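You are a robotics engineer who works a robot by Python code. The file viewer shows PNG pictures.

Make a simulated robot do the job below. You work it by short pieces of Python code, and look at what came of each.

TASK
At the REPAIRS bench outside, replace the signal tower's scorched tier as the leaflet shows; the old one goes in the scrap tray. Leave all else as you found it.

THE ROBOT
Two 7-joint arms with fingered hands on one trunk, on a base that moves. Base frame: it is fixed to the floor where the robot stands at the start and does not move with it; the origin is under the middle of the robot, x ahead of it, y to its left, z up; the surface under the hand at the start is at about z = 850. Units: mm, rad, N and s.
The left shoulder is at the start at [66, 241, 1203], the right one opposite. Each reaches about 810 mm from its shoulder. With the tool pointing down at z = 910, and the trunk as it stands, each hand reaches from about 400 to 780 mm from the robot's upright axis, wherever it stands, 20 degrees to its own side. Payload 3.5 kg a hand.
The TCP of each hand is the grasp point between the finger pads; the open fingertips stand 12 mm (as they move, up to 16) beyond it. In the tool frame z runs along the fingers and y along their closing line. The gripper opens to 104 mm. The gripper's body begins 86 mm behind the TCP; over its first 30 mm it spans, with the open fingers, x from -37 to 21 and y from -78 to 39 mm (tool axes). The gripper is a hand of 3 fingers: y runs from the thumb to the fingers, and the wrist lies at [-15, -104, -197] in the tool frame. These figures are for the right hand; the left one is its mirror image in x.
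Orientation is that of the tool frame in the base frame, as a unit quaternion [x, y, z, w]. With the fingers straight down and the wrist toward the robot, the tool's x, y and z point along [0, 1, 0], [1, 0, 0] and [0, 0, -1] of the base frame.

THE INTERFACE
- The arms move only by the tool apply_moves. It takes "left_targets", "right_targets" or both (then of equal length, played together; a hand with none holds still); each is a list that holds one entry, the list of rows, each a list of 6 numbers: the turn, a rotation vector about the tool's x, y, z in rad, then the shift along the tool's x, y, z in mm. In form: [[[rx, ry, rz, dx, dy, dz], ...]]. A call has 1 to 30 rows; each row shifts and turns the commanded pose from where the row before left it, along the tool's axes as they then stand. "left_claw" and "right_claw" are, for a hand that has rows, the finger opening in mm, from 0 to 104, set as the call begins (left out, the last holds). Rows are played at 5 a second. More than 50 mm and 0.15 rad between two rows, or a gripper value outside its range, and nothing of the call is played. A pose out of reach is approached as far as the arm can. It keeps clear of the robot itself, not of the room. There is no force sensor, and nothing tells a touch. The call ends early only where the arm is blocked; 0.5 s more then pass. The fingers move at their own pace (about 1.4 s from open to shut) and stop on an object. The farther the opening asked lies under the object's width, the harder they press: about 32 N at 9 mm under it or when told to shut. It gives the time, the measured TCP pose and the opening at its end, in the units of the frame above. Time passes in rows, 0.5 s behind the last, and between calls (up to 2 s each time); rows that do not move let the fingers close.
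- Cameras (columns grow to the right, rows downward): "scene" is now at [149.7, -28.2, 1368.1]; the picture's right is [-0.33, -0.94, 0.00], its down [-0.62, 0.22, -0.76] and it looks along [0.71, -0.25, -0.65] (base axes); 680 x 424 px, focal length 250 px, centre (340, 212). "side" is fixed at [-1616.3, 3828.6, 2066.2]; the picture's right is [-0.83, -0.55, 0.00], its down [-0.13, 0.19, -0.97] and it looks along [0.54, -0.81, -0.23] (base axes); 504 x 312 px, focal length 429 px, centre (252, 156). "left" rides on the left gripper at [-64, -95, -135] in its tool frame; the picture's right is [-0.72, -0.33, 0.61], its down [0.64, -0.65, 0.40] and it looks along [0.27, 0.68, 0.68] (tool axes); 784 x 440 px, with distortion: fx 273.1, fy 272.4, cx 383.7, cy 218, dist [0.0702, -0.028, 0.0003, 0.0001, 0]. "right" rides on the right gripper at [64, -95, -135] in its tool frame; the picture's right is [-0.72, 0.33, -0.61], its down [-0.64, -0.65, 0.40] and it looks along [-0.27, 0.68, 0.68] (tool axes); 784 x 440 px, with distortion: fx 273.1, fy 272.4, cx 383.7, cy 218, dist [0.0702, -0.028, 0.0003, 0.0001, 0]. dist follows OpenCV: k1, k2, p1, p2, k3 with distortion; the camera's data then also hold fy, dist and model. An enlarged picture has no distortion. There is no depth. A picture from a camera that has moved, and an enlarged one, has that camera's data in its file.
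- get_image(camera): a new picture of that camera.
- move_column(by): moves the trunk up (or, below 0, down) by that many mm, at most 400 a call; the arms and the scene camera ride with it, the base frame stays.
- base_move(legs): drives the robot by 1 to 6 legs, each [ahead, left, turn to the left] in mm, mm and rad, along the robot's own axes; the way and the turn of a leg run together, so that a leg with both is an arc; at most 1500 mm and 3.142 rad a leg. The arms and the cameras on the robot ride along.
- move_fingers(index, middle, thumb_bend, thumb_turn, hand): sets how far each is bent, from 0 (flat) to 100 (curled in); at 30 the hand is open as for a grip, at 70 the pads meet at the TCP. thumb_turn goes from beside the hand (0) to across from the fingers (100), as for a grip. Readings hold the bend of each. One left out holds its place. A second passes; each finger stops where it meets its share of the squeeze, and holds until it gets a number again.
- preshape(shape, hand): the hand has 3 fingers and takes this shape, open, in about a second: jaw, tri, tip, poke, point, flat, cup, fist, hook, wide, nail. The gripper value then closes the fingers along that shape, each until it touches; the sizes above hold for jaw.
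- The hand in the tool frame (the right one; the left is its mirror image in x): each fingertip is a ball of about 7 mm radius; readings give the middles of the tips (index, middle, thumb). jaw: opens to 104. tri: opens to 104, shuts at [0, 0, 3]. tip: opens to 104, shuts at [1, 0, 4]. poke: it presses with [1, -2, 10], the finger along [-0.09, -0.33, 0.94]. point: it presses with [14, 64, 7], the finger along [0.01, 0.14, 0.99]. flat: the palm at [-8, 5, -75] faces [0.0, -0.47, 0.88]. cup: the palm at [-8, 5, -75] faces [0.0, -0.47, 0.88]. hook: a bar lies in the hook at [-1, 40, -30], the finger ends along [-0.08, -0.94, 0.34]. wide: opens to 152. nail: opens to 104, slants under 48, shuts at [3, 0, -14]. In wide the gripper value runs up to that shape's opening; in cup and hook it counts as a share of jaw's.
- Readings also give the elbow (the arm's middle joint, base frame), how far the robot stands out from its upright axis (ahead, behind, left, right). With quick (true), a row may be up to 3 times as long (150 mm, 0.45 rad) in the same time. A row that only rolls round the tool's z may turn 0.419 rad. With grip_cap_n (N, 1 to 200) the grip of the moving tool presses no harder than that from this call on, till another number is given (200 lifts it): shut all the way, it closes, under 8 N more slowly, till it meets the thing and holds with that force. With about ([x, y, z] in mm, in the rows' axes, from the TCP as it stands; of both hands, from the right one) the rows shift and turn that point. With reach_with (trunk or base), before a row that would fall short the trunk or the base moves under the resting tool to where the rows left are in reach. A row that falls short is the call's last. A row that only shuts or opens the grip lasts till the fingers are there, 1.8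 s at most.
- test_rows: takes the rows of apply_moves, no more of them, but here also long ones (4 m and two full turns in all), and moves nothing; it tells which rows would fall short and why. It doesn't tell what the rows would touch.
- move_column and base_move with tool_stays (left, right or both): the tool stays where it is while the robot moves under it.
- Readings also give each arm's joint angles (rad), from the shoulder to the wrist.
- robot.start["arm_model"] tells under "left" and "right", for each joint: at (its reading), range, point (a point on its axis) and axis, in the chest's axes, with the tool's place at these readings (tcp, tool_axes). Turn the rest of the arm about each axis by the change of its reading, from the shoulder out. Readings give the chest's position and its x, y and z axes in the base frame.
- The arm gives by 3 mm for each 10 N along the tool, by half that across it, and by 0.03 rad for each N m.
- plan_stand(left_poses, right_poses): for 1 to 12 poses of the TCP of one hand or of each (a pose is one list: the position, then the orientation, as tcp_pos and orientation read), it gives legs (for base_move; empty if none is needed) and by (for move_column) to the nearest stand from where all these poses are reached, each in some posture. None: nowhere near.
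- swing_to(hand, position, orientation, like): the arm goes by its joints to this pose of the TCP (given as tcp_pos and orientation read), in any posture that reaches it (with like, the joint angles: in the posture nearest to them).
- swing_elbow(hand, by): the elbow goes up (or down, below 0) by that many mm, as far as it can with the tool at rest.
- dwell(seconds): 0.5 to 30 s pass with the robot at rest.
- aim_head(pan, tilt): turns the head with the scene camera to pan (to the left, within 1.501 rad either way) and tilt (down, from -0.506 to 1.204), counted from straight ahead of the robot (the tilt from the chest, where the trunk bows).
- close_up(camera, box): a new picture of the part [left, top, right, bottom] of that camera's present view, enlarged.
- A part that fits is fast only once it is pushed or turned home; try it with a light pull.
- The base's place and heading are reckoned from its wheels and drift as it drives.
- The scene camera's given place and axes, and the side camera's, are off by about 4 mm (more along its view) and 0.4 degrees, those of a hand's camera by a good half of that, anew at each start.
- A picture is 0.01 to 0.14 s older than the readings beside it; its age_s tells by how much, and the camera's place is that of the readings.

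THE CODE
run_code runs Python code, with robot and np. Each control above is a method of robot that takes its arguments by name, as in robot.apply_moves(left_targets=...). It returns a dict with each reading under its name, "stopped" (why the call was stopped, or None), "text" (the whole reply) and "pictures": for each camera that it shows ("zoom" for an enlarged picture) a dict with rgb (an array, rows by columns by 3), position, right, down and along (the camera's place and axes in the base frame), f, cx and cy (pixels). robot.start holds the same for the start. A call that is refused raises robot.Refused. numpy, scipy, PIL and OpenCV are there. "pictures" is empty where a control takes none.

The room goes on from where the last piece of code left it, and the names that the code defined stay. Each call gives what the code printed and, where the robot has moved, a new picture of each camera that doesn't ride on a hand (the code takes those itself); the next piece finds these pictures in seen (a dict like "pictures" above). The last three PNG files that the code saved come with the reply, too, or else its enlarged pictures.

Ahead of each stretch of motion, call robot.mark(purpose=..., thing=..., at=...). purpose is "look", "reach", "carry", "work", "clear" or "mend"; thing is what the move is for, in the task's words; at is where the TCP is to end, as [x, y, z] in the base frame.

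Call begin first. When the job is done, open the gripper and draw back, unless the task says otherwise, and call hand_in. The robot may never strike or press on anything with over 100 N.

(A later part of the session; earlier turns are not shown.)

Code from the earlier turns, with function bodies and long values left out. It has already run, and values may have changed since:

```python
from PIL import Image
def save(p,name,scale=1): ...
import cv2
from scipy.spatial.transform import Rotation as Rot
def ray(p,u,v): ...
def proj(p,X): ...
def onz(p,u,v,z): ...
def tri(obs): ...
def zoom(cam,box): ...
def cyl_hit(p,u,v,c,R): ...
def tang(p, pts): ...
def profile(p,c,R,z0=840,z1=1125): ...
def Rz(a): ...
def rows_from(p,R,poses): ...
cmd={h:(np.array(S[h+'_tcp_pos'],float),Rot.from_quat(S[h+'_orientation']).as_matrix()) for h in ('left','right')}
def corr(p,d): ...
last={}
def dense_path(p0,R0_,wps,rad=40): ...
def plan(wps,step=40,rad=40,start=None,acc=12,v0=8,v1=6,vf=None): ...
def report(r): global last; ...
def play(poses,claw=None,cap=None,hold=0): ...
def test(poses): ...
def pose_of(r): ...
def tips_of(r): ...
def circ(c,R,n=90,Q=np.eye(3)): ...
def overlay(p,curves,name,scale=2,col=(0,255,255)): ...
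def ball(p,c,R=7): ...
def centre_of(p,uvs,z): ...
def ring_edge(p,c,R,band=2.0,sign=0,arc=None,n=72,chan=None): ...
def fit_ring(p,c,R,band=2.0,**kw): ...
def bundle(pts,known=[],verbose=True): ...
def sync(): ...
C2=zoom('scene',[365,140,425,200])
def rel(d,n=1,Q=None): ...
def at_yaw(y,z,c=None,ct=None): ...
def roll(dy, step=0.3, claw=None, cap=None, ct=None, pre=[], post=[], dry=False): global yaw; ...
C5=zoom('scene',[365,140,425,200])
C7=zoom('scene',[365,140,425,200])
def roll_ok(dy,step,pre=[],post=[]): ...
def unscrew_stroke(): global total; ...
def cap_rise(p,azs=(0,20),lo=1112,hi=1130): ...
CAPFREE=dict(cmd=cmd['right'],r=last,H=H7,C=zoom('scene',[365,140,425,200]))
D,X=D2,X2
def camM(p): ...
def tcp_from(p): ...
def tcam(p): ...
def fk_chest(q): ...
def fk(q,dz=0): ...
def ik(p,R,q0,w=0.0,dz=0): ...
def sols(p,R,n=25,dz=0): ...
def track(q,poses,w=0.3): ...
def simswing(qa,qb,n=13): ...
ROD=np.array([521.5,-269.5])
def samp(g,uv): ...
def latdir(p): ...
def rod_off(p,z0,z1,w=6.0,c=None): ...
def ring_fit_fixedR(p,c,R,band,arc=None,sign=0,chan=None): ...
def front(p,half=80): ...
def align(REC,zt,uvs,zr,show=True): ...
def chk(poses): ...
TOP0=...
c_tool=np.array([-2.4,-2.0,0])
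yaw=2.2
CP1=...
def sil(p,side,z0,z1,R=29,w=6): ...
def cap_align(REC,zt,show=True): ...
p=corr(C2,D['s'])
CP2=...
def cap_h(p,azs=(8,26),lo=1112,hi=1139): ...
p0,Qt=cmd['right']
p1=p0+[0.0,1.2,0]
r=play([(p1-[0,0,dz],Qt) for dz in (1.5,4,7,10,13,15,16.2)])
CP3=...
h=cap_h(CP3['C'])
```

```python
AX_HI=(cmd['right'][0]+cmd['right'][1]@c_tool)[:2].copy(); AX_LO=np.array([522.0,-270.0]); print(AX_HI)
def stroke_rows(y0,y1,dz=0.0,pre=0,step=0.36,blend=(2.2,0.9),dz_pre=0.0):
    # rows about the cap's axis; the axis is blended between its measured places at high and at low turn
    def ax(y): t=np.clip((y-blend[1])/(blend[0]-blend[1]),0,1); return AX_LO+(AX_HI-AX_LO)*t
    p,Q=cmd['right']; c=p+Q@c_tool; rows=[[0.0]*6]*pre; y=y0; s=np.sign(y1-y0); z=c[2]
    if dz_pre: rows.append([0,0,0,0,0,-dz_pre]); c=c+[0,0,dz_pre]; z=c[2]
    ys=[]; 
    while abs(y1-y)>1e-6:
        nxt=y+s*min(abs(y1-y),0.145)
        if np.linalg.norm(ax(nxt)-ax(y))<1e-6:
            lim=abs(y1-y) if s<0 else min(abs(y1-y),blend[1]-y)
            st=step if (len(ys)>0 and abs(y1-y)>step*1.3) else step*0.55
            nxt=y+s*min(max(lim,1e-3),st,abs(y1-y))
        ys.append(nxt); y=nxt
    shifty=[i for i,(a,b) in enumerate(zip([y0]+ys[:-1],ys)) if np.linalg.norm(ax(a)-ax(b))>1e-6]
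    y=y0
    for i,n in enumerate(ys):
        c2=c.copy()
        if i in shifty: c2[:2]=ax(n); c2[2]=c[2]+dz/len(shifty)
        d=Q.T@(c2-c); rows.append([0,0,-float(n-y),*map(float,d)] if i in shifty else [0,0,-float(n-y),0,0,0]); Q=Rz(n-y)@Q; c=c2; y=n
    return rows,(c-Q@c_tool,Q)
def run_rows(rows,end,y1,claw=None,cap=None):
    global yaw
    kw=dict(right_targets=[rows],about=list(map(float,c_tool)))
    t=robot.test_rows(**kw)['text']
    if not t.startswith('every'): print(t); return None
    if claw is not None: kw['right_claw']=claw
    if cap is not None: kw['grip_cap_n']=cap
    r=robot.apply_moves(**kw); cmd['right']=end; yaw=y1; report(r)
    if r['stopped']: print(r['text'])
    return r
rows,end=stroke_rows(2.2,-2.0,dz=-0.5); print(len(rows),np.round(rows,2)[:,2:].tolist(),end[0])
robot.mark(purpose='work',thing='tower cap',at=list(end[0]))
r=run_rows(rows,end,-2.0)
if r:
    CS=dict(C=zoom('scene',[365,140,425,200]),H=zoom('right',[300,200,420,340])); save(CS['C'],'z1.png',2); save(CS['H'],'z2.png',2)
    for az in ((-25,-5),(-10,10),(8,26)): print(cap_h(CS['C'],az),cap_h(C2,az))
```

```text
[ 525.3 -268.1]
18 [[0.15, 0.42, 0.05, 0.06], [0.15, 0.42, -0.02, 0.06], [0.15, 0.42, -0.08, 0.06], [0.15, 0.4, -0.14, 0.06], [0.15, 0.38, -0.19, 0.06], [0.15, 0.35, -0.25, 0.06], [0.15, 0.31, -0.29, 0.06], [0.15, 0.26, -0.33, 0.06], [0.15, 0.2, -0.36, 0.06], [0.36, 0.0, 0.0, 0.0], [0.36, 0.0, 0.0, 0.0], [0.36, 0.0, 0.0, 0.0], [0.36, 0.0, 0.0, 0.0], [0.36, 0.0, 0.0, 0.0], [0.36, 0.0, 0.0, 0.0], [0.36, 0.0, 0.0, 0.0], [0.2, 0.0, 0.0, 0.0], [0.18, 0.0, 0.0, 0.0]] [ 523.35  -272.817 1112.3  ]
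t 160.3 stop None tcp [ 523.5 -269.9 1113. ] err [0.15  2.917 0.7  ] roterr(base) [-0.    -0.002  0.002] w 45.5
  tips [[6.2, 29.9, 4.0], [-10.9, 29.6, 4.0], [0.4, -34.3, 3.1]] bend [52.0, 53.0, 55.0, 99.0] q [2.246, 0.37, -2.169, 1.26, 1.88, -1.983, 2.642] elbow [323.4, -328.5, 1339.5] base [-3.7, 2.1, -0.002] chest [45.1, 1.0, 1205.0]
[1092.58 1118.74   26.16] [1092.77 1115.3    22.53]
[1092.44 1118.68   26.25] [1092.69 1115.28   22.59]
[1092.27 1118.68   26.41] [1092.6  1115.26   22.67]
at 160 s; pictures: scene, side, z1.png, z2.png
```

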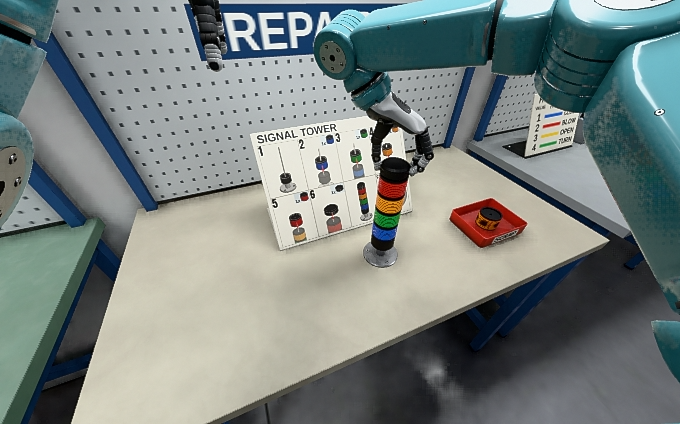

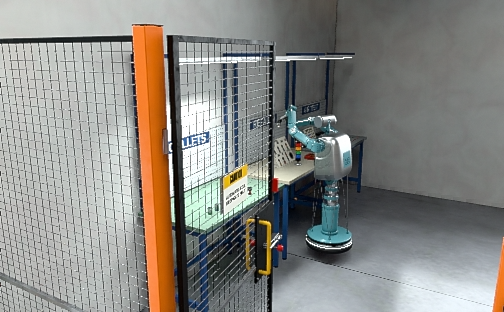

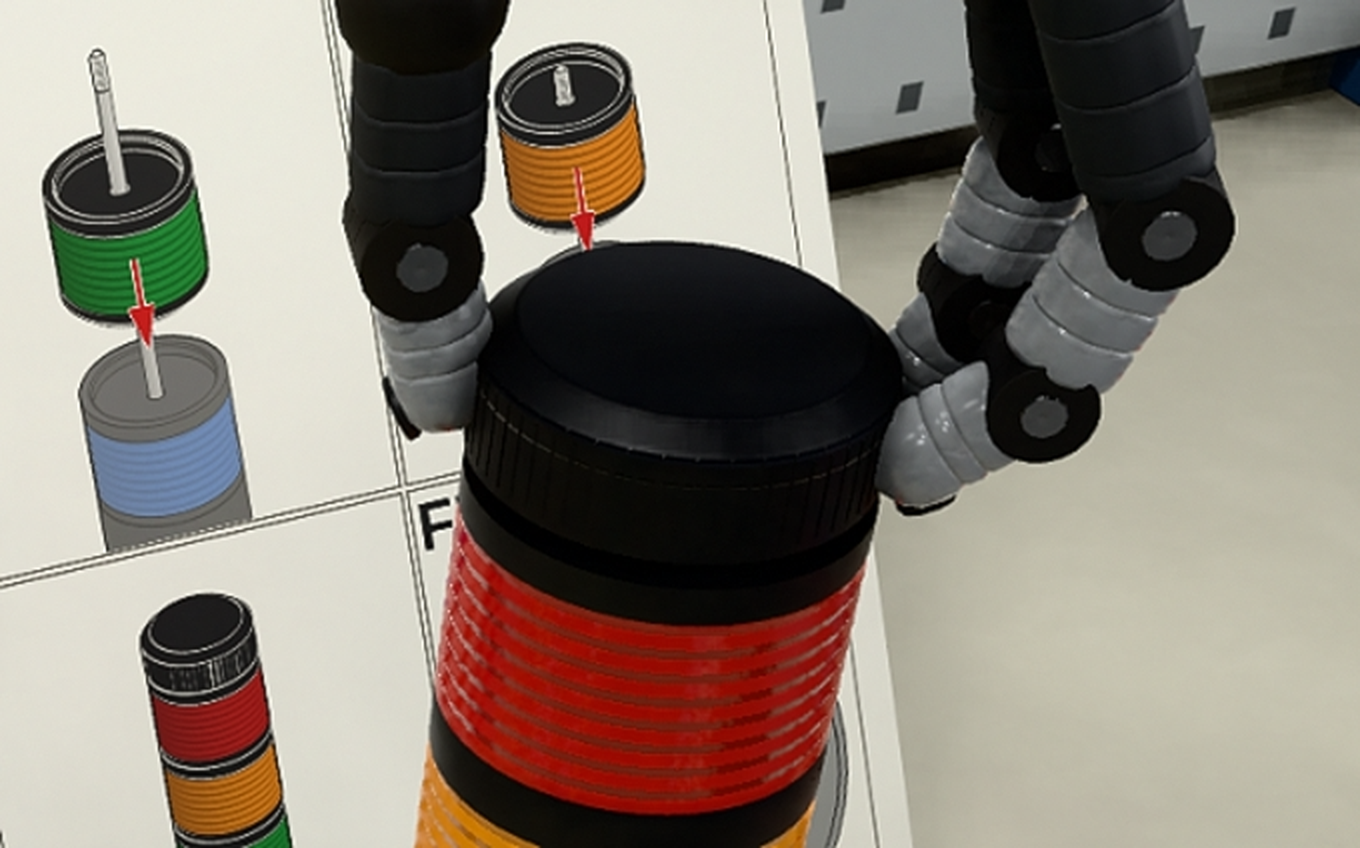

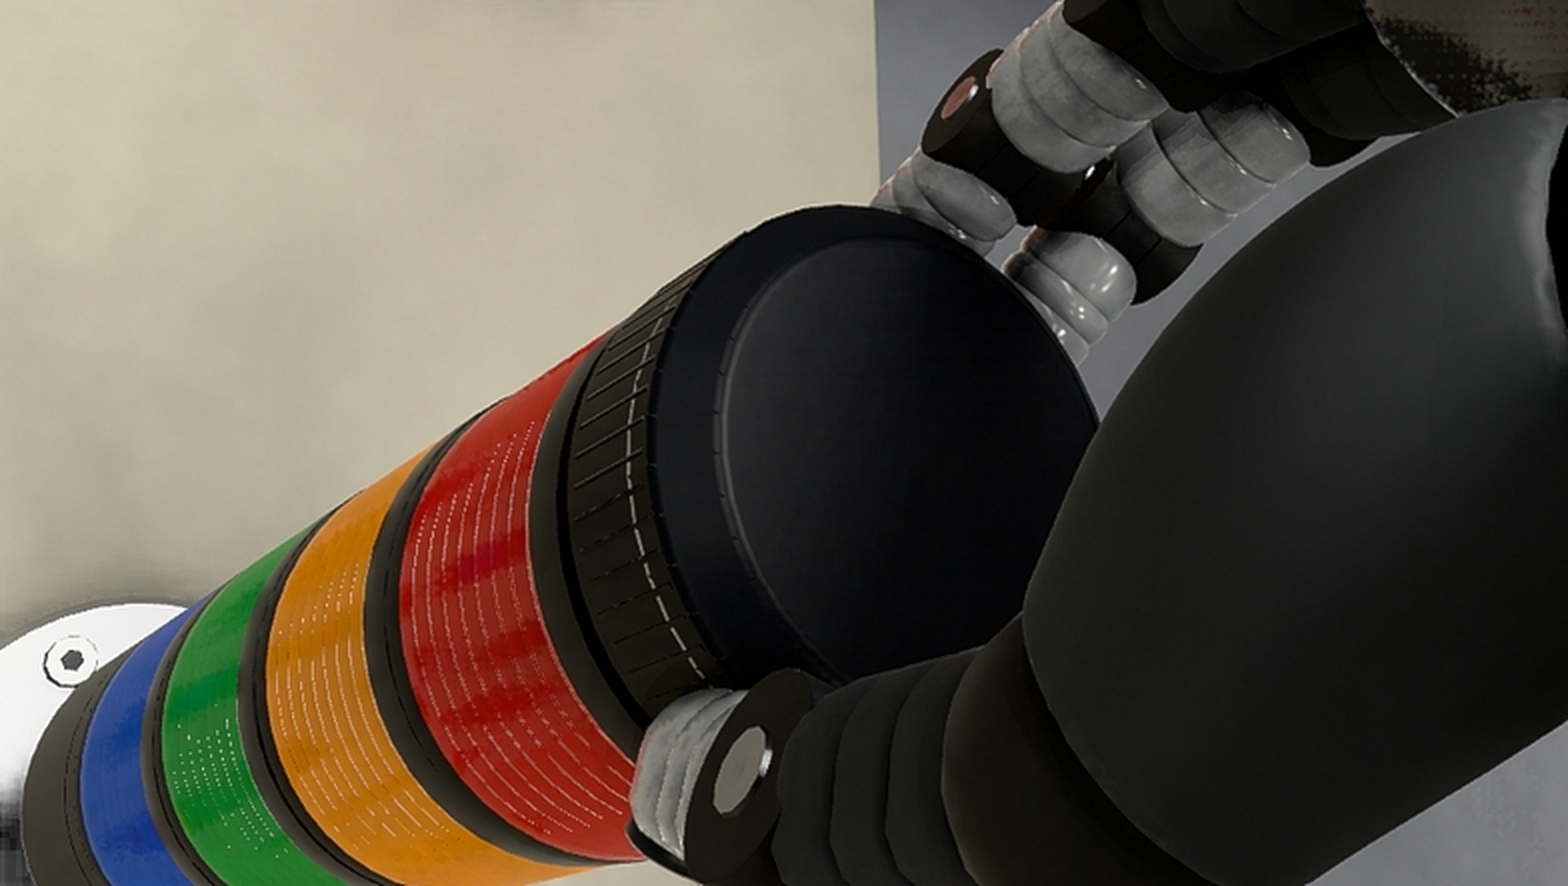

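```python
print([l for l in last['text'].split('\n') if 'allow' in l])
c_tool=np.array([-1.0,-0.8,0]); AXc=np.array([523.0,-269.0])
def roll_rows(y1,step,z=None,pre=1):
    p,Q=cmd['right']; c=p+Q@c_tool; c2=np.r_[AXc,c[2] if z is None else z]; rows=[[0.0]*6]*pre
    if np.linalg.norm(c2-c)>0.05: rows=rows+[[0,0,0,*map(float,Q.T@(c2-c))]]
    else: c2=c
    dy=y1-yaw; n=max(1,int(np.ceil(abs(dy)/step)))+1
    w=np.ones(n); w[0]=w[-1]=0.5; w=w/w.sum()*dy
    rows=rows+[[0,0,-float(a),0,0,0] for a in w]; Q2=Rz(dy)@Q
    return rows,(c2-Q2@c_tool,Q2)
def rise_now(save_as='z1.png'):
    C=zoom('scene',[365,140,425,200]); save(C,save_as,2); h=cap_h(C,(-20,10)); h0=cap_h(C2,(-20,10))
    return h[1]-h0[1],h[2]-h0[2]
def screw_stroke(yhi,ylo,rise,cap=20):
    rows,end=roll_rows(yhi,0.39,z=1109.5+rise)
    robot.mark(purpose='reach',thing='tower cap',at=list(end[0]))
    r=run_rows(rows,end,yhi,claw=76)
    if r is None or r['stopped']: return None
    while True:
        rows,end=roll_rows(ylo,0.35)
        if robot.test_rows(right_targets=[rows],about=list(map(float,c_tool)))['text'].startswith('every'): break
        ylo+=0.08
    robot.mark(purpose='work',thing='tower cap',at=list(end[0]))
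    r=run_rows(rows,end,ylo,claw=0,cap=cap)
    if r is None or r['stopped']: return None
    a=rise_now(); print('stroke',yhi-ylo,'rise',a,'drop/expected',rise-a[0],(yhi-ylo)/2/np.pi); return a[0]
rise=rise_now()[0]; print(rise)
for i in range(4):
    n=screw_stroke(2.2,-2.25,rise)
    if n is None: break
    ok=abs(rise-n-0.7)<0.22; rise=n
    if not ok: break
Hn=zoom('right',[300,200,420,340]); save(Hn,'z2.png',2)
```

```text
["right joints allow a turn about the tool's z of: [0.524, -4.363]"]
3.4200000000000728
t 164.6 stop None tcp [ 521.  -268.8 1112.9] err [-0.721  0.142 -0.02 ] roterr(base) [0.003 0.003 0.004] w 77.6
  tips [[6.0, 44.8, 4.5], [-12.0, 44.5, 3.6], [0.1, -46.2, 3.1]] bend [40.0, 41.0, 40.0, 99.0] q [1.922, 0.606, -1.648, 0.869, 2.325, -1.92, -1.772] elbow [323.6, -391.2, 1263.9] base [-3.7, 2.0, -0.002] chest [45.6, 0.2, 1209.8]
t 168.9 stop None tcp [ 523.1 -271.  1112.5] err [-0.176 -0.749 -0.42 ] roterr(base) [-0.001 -0.004 -0.002] w 47.1
  tips [[7.1, 30.6, 4.6], [-11.6, 30.0, 4.4], [1.4, -33.9, 2.8]] bend [52.0, 52.0, 53.0, 100.0] q [2.236, 0.298, -2.258, 1.098, 2.042, -2.019, 2.78] elbow [331.3, -307.2, 1334.8] base [-3.7, 2.0, -0.002] chest [47.1, -0.9, 1203.1]
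stroke 4.45 rise (np.float64(2.7000000000000455), np.float64(2.870000000000001)) drop/expected 0.7200000000000273 0.7082394967589343
t 173.6 stop None tcp [ 521.8 -268.2 1112.1] err [ 0.079  0.742 -0.1  ] roterr(base) [0.004 0.001 0.001] w 76.3
  tips [[5.8, 44.6, 3.6], [-12.7, 44.9, 3.8], [-0.4, -46.1, 3.0]] bend [41.0, 41.0, 40.0, 99.0] q [1.953, 0.606, -1.714, 0.871, 2.368, -1.901, -1.789] elbow [326.6, -388.5, 1265.2] base [-3.7, 2.0, -0.002] chest [46.2, -0.8, 1206.1]
t 178.3 stop None tcp [ 522.5 -270.  1111.3] err [-0.776  0.251 -0.9  ] roterr(base) [0.001 0.002 0.   ] w 46.1
  tips [[5.8, 29.9, 3.8], [-12.5, 30.5, 4.3], [-0.8, -34.0, 2.5]] bend [52.0, 53.0, 54.0, 100.0] q [2.217, 0.302, -2.239, 1.091, 2.026, -2.025, 2.779] elbow [330.8, -308.0, 1334.0] base [-3.7, 2.0, -0.002] chest [46.0, -1.2, 1206.4]
stroke 4.45 rise (np.float64(2.1100000000001273), np.float64(2.16)) drop/expected 0.5899999999999181 0.7082394967589343
t 182.9 stop None tcp [ 520.7 -268.4 1111.4] err [-1.021  0.542 -0.21 ] roterr(base) [0.003 0.003 0.001] w 77.3
  tips [[5.5, 45.1, 4.2], [-11.1, 45.1, 4.3], [0.5, -47.3, 3.2]] bend [40.0, 41.0, 40.0, 99.0] q [1.943, 0.604, -1.707, 0.867, 2.36, -1.902, -1.789] elbow [320.2, -387.5, 1269.6] base [-3.7, 2.0, -0.002] chest [45.8, 0.4, 1209.8]
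t 187.2 stop None tcp [ 523.3 -270.4 1111.3] err [ 0.024 -0.149 -0.31 ] roterr(base) [-0.004 -0.001 -0.002] w 46.1
  tips [[6.3, 31.6, 3.6], [-10.9, 30.8, 4.8], [1.1, -33.6, 3.0]] bend [52.0, 52.0, 51.0, 100.0] q [2.217, 0.295, -2.255, 1.089, 2.033, -2.018, 2.777] elbow [329.1, -307.5, 1334.8] base [-3.7, 2.0, -0.002] chest [44.6, -0.6, 1208.9]
stroke 4.45 rise (np.float64(1.3900000000001), np.float64(1.4600000000000009)) drop/expected 0.7200000000000273 0.7082394967589343
t 191.7 stop None tcp [ 520.5 -268.3 1111.7] err [-1.221  0.642  0.81 ] roterr(base) [ 0.008 -0.006  0.007] w 77.2
  tips [[5.7, 44.9, 4.0], [-11.1, 44.6, 3.3], [0.1, -45.5, 2.5]] bend [41.0, 41.0, 41.0, 99.0] q [1.941, 0.609, -1.7, 0.878, 2.36, -1.897, -1.791] elbow [321.9, -392.2, 1265.7] base [-3.7, 2.0, -0.002] chest [44.4, -0.1, 1208.6]
t 196.6 stop None tcp [ 522.3 -269.5 1110.6] err [-0.976  0.751 -0.29 ] roterr(base) [ 0.004 -0.001  0.009] w 46.4
  tips [[7.7, 29.6, 3.7], [-11.1, 28.2, 4.1], [0.5, -34.4, 2.3]] bend [53.0, 53.0, 52.0, 100.0] q [2.234, 0.307, -2.248, 1.11, 2.035, -2.018, 2.779] elbow [329.7, -310.3, 1333.6] base [-3.7, 2.0, -0.002] chest [46.3, 0.6, 1202.7]
stroke 4.45 rise (np.float64(0.650000000000091), np.float64(0.7300000000000004)) drop/expected 0.7400000000000091 0.7082394967589343
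at 197 s; pictures: scene, side, z1.png, z2.png
```

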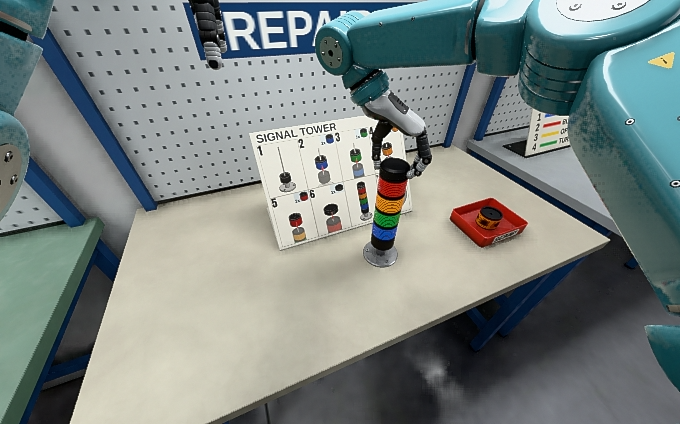

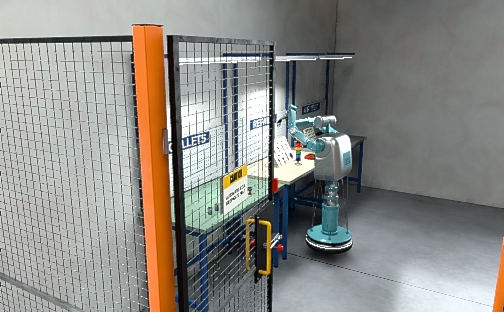

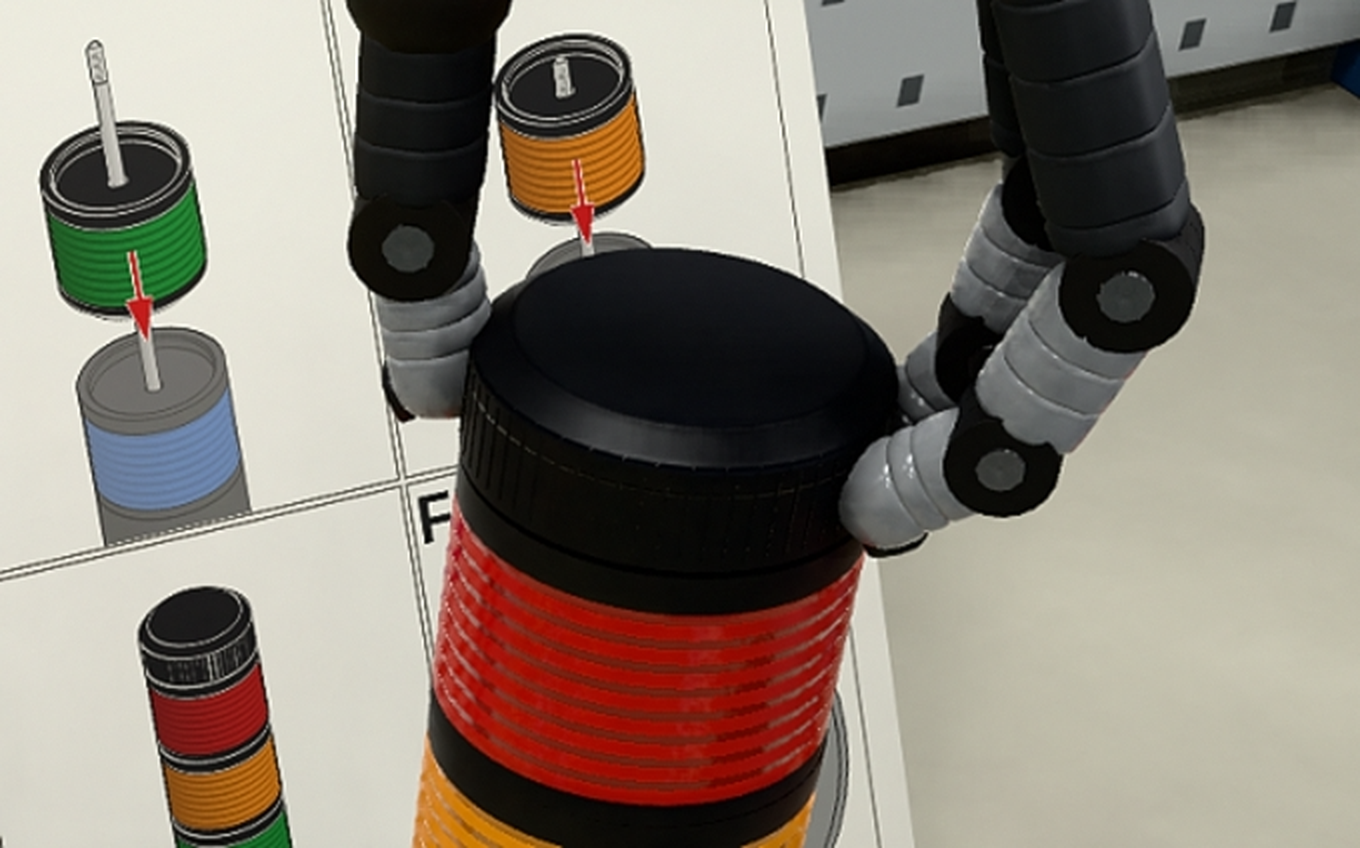

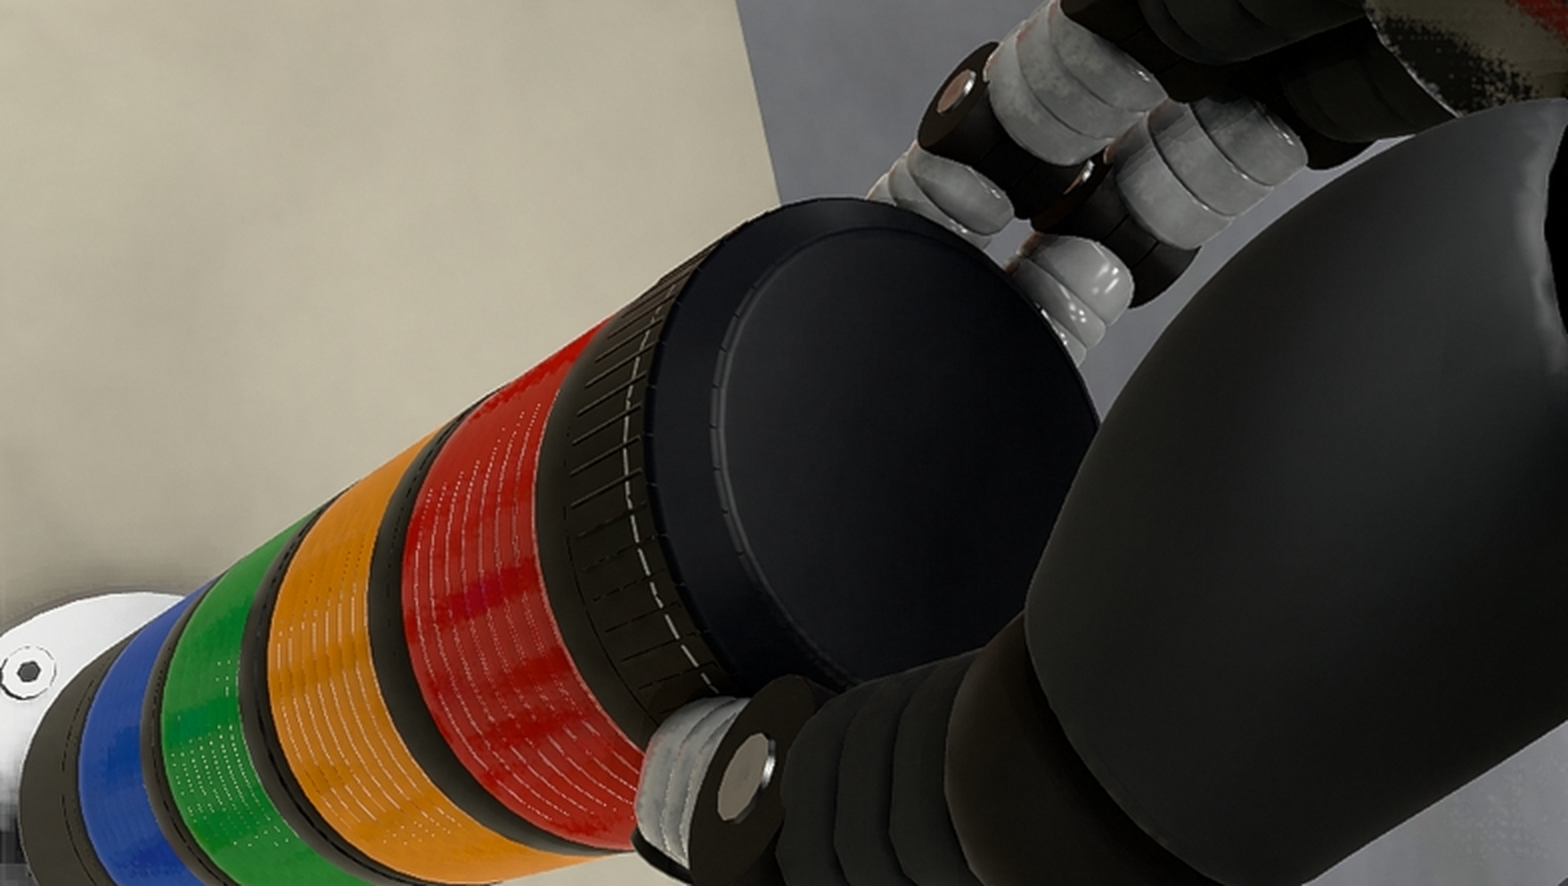

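```python
rows,end=roll_rows(2.2,0.39,z=1110.0)
robot.mark(purpose='reach',thing='tower cap',at=list(end[0]))
r=run_rows(rows,end,2.2,claw=76)
K0=zoom('right',[330,235,385,315])
rows,end=roll_rows(-1.1,0.35)
robot.mark(purpose='work',thing='tower cap',at=list(end[0]))
r=run_rows(rows,end,-1.1,claw=0,cap=20)
K1=zoom('right',[330,235,385,315]); print(rise_now('z3.png'))
save(K0,'z1.png',1.5); save(K1,'z2.png',1.5)
```

```text
t 201.1 stop None tcp [ 520.8 -269.5 1109.5] err [-0.921 -0.558 -0.5  ] roterr(base) [ 0.009 -0.001  0.007] w 77.4
  tips [[6.5, 45.1, 4.2], [-10.6, 45.1, 2.4], [0.1, -45.6, 3.1]] bend [41.0, 41.0, 40.0, 99.0] q [1.974, 0.611, -1.747, 0.885, 2.395, -1.888, -1.796] elbow [320.5, -388.5, 1268.9] base [-3.7, 2.0, -0.002] chest [46.7, 0.6, 1203.0]
t 204.7 stop None tcp [ 525.6 -270.  1109.9] err [ 1.346 -0.741 -0.1  ] roterr(base) [-0.001 -0.004  0.004] w 46.4
  tips [[5.8, 29.9, 4.1], [-10.8, 29.8, 4.2], [0.1, -33.8, 2.7]] bend [52.0, 52.0, 53.0, 100.0] q [2.395, 0.59, -2.171, 1.765, 1.529, -1.637, 2.082] elbow [279.4, -388.9, 1355.8] base [-3.7, 2.0, -0.002] chest [46.8, -0.0, 1204.8]
(np.float64(0.05999999999994543), np.float64(0.259999999999998))
at 205 s; pictures: scene, side, z3.png, z1.png, z2.png
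```

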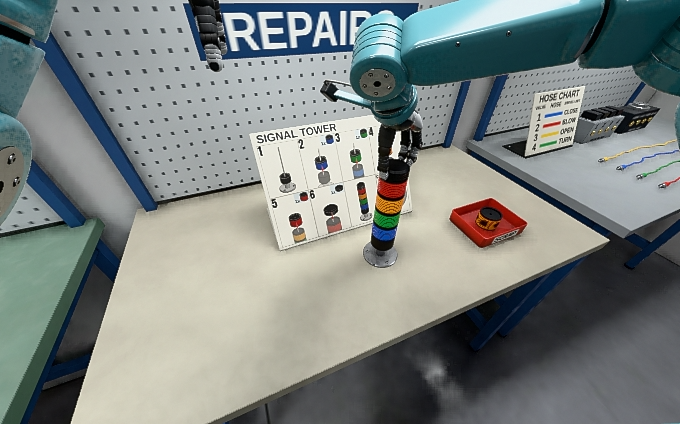

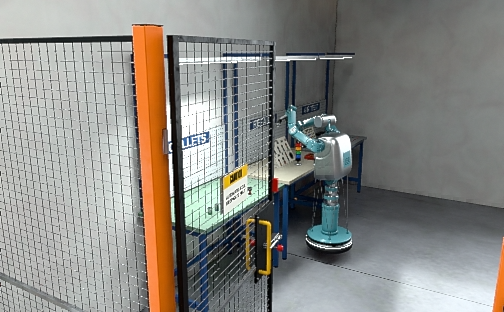

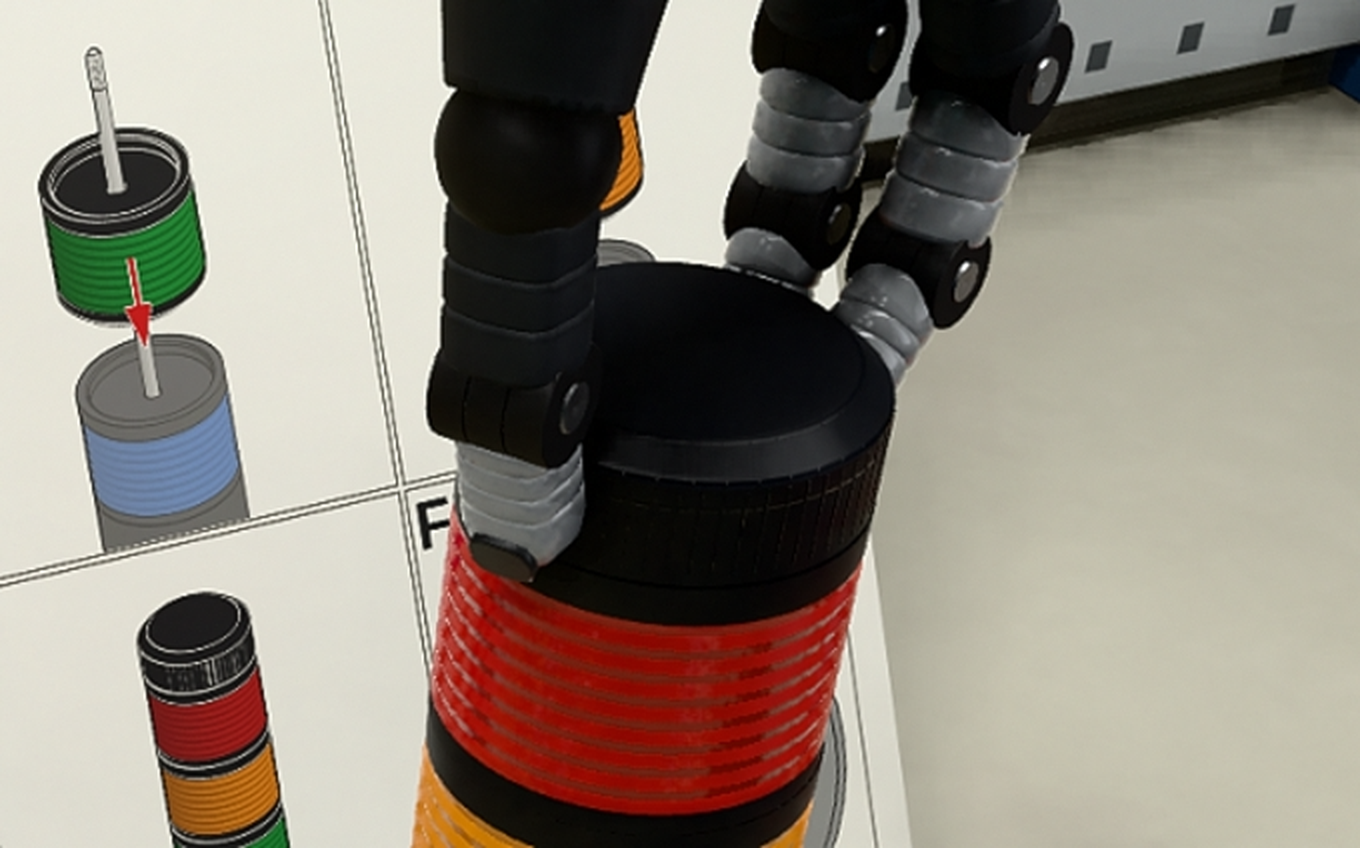

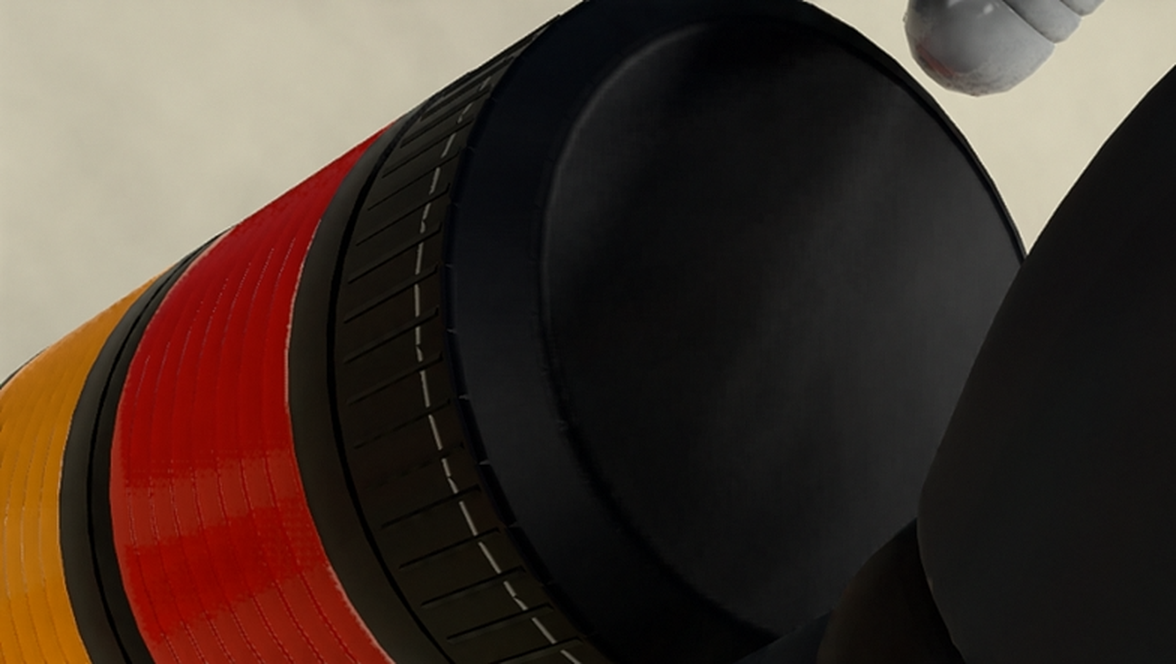

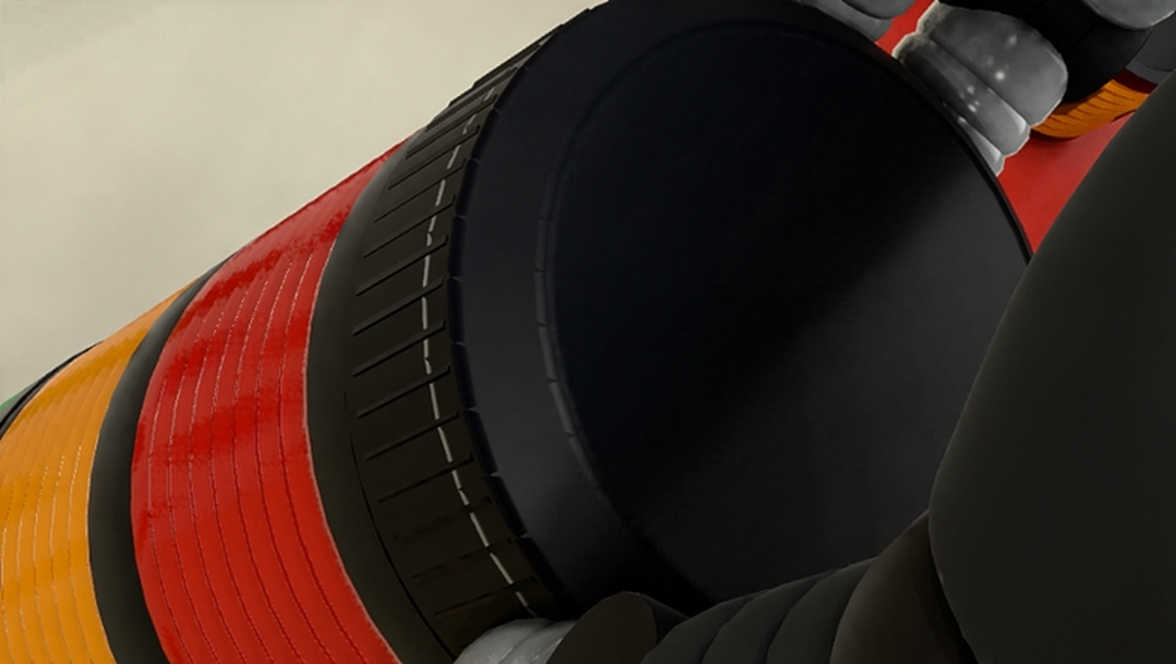

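```python
def knurl(K):
    q=tcam(K); c=np.array([-1.8,-2.6]); a0=np.arctan2(-98-c[1],65.4-c[0]); aa=a0+np.arange(-0.2,0.75,0.002)
    g=K['rgb'].astype(np.float32).mean(2); v=0
    for z in np.arange(0.5,7.5,0.5):
        v=v+samp(g,proj(q,np.c_[c[0]+29.2*np.cos(aa),c[1]+29.2*np.sin(aa),z+0*aa]))
    v=v-np.convolve(v,np.ones(61)/61,'same'); v=v[40:-40]; aa=aa[40:-40]
    return aa,v
aa,v1=knurl(K1)
fr=np.arange(30,70,0.25); N=fr[np.argmax([abs((v1*np.exp(1j*f*aa)).sum()) for f in fr])]; print('ribs',N)
def phase(K):
    aa,v=knurl(K); return np.angle((v*np.exp(1j*N*aa)).sum())/N
ph1=phase(K1); per=2*np.pi/N
robot.mark(purpose='work',thing='tower cap',at=list(cmd['right'][0]))
for y1 in (-1.4,-1.65,-1.9,-2.15):
    rows,end=roll_rows(y1,0.15,pre=0)
    r=run_rows(rows,end,y1)
    K2=zoom('right',[330,235,385,315]); dph=(phase(K2)-ph1+per/2)%per-per/2
    re=Rot.from_matrix(pose_of(r)[1]@cmd['right'][1].T).as_rotvec()[2]
    print(y1,'knurl shift',round(dph,4),'twist lag',round(re,4),'rise',rise_now('z3.png'))
    if abs(dph)>0.012 or re>0.016: break
save(K1,'z1.png',1.5); save(K2,'z2.png',1.5)
```

```text
ribs 64.25
t 205.7 stop None tcp [ 523.1 -270.4 1110.2] err [-1.021 -0.782  0.2  ] roterr(base) [-0.002 -0.     0.002] w 46.4
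  tips [[5.8, 29.9, 4.1], [-12.3, 30.2, 4.1], [1.3, -33.7, 3.7]] bend [52.0, 52.0, 53.0, 99.0] q [2.356, 0.494, -2.185, 1.613, 1.655, -1.752, 2.281] elbow [293.7, -361.9, 1358.3] base [-3.7, 2.0, -0.002] chest [46.4, 0.1, 1205.3]
-1.4 knurl shift -0.0462 twist lag 0.0015 rise (np.float64(-0.009999999999990905), np.float64(0.23999999999999844))
at 206 s; pictures: scene, side, z3.png, z1.png, z2.png
```

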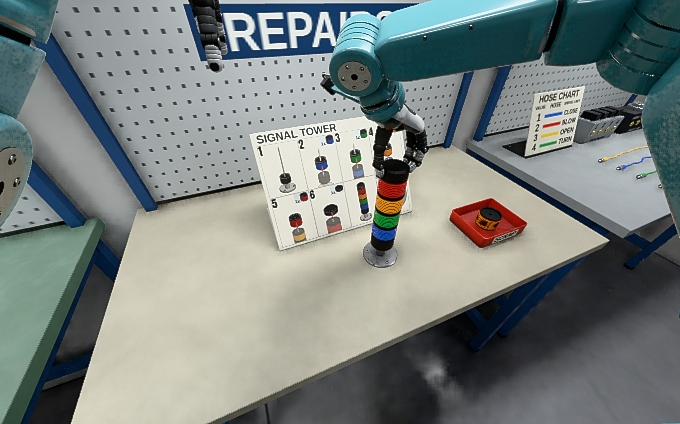

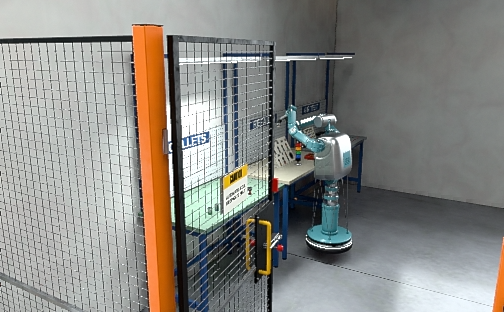

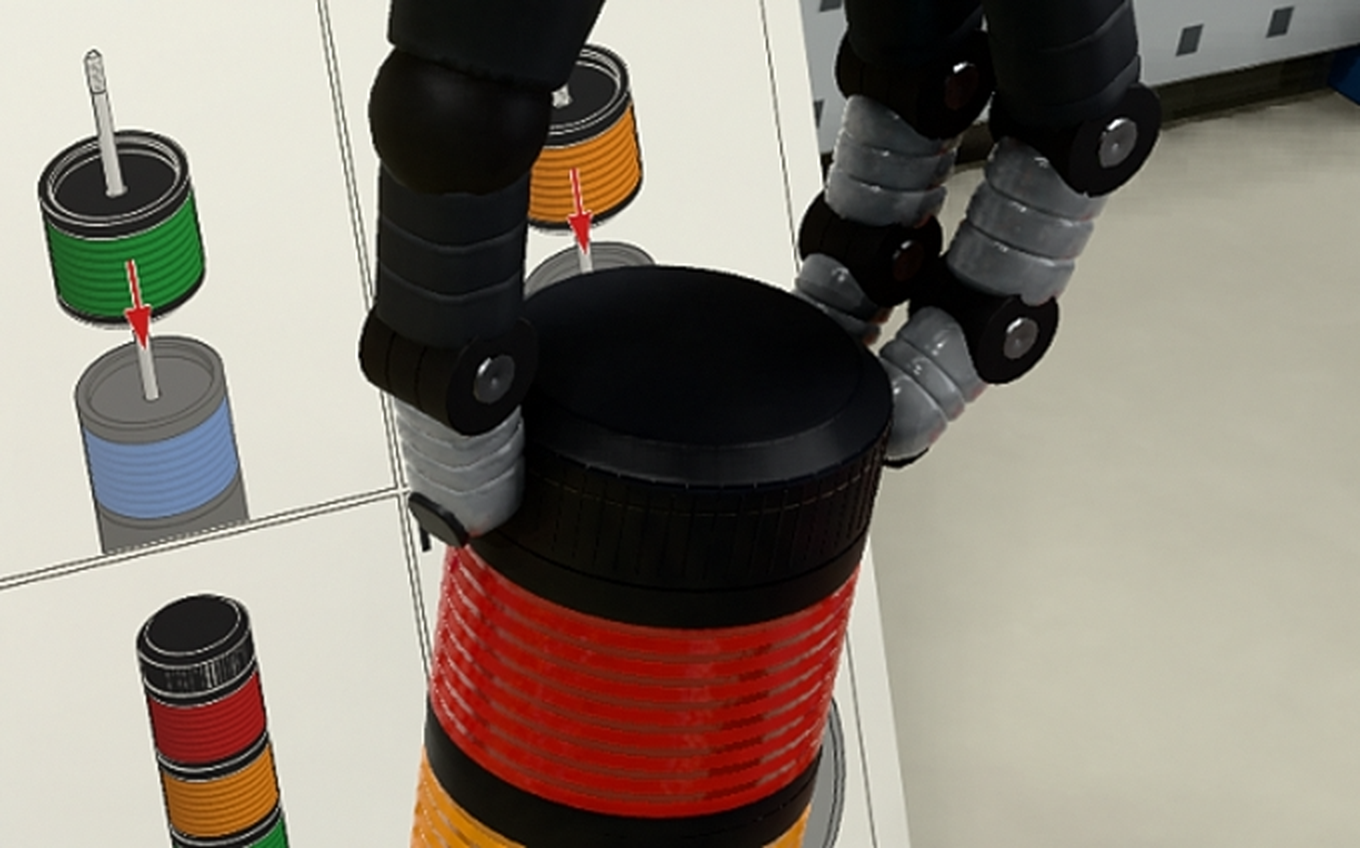

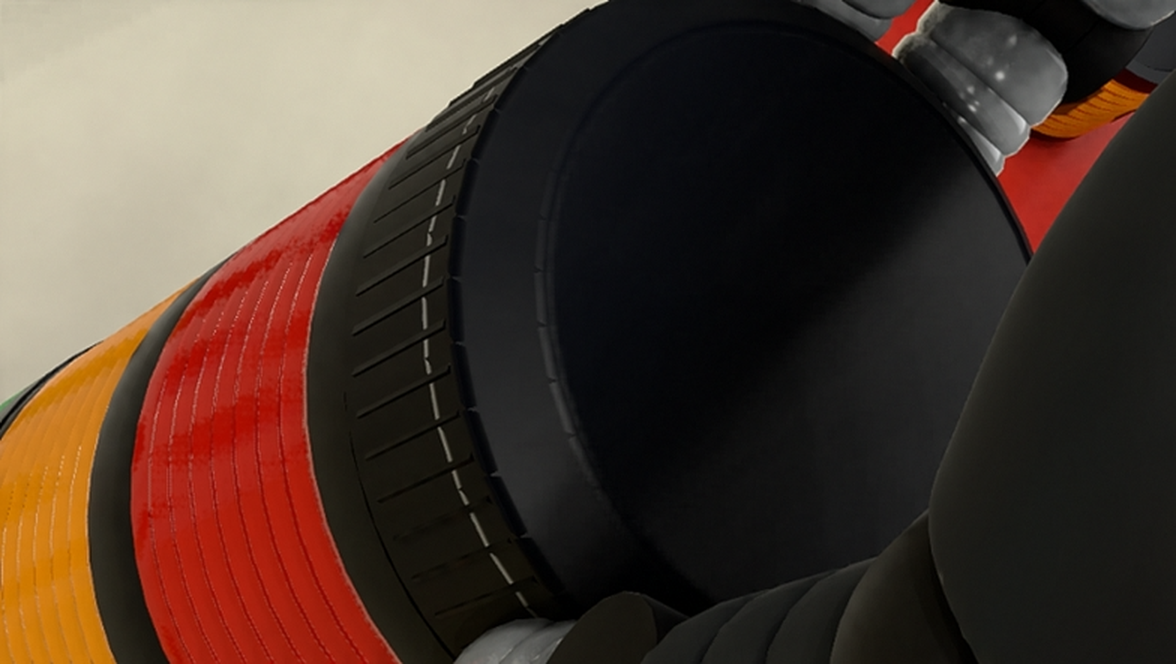

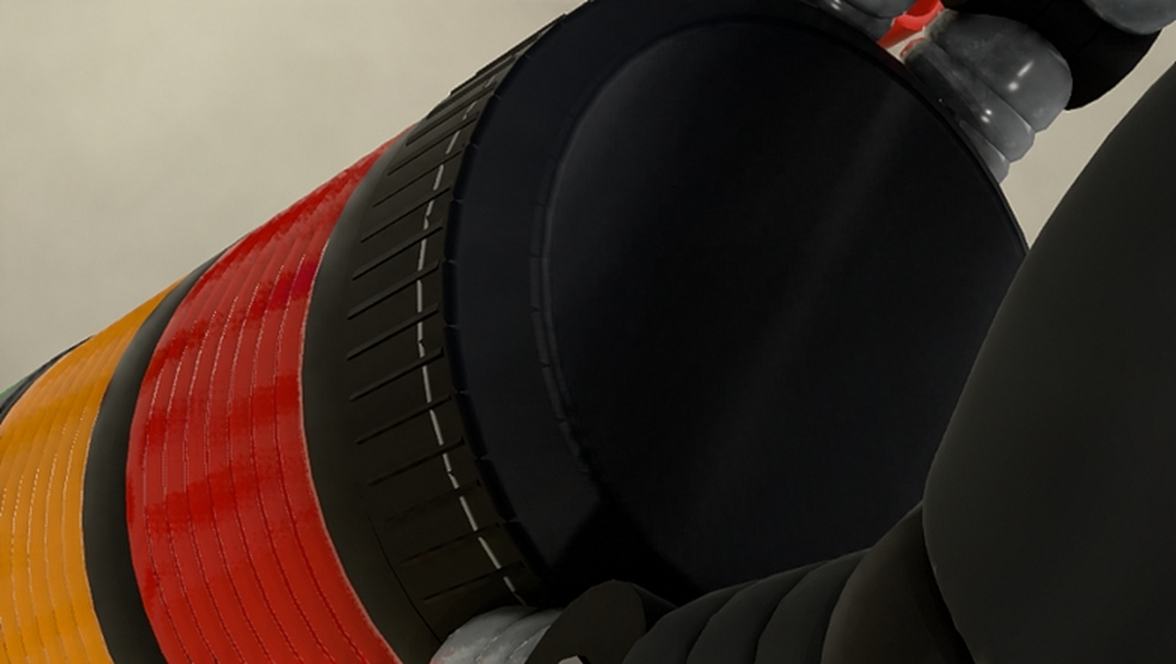

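```python
def cap_abs():
    # the cap's turn in the room, modulo one rib, from the scene camera
    p=corr(zoom('scene',[378,160,412,190]),D['s']); a0=np.arctan2(*(p['position'][:2]-ROD)[::-1]); aa=a0+np.arange(-0.35,0.9,0.002)
    g=p['rgb'].astype(np.float32).mean(2); v=0
    for z in np.arange(1102,1110,0.5): v=v+samp(g,proj(p,np.c_[ROD[0]+29.2*np.cos(aa),ROD[1]+29.2*np.sin(aa),z+0*aa]))
    v=v-np.convolve(v,np.ones(61)/61,'same'); s=(v*np.exp(1j*64*aa))[40:-40].sum(); return round(np.angle(s)/64,4),round(abs(s)),p
a1=cap_abs(); print(a1[:2])
for y1 in (-1.47,-1.54):
    rows,end=roll_rows(y1,0.15,pre=0)
    r=run_rows(rows,end,y1)
    K3=zoom('right',[330,235,385,315]); dph=(phase(K3)-ph1+per/2)%per-per/2
    re=Rot.from_matrix(pose_of(r)[1]@cmd['right'][1].T).as_rotvec()[2]
    a2=cap_abs()
    print(y1,'knurl shift',round(dph,4),'twist lag',round(re,4),'cap in room',a2[:2],'rise',rise_now('z3.png'))
save(K3,'z2.png',1.5)
im=np.hstack([np.clip((a[2]['rgb']/255.)**0.5*255,0,255).astype(np.uint8) for a in (a1,a2)]); Image.fromarray(im).save('z1.png')
```

```text
(np.float64(0.0319), 4253)
t 206.3 stop None tcp [ 523.  -270.4 1110.1] err [-1.075 -0.705  0.1  ] roterr(base) [-0.004 -0.     0.007] w 46.4
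  tips [[5.8, 29.9, 4.1], [-12.3, 30.2, 4.1], [1.3, -33.7, 3.7]] bend [52.0, 52.0, 53.0, 99.0] q [2.346, 0.475, -2.185, 1.578, 1.679, -1.778, 2.321] elbow [294.9, -358.5, 1357.7] base [-3.7, 2.0, -0.002] chest [46.4, -0.3, 1205.3]
-1.47 knurl shift -0.0454 twist lag 0.0072 cap in room (np.float64(-0.026), 3929) rise (np.float64(0.05999999999994543), np.float64(0.25))
t 206.9 stop None tcp [ 523.5 -270.4 1110. ] err [-0.524 -0.631  0.   ] roterr(base) [-0.006 -0.002  0.007] w 46.4
  tips [[5.8, 29.9, 4.1], [-12.3, 30.2, 4.1], [-0.4, -34.1, 3.8]] bend [52.0, 52.0, 52.0, 100.0] q [2.33, 0.456, -2.183, 1.536, 1.705, -1.808, 2.365] elbow [303.0, -353.4, 1355.6] base [-3.7, 2.0, -0.002] chest [46.4, -0.3, 1205.3]
-1.54 knurl shift 0.0123 twist lag 0.0072 cap in room (np.float64(0.0264), 3967) rise (np.float64(0.01999999999998181), np.float64(0.25))
at 207 s; pictures: scene, side, z3.png, z2.png, z1.png
```

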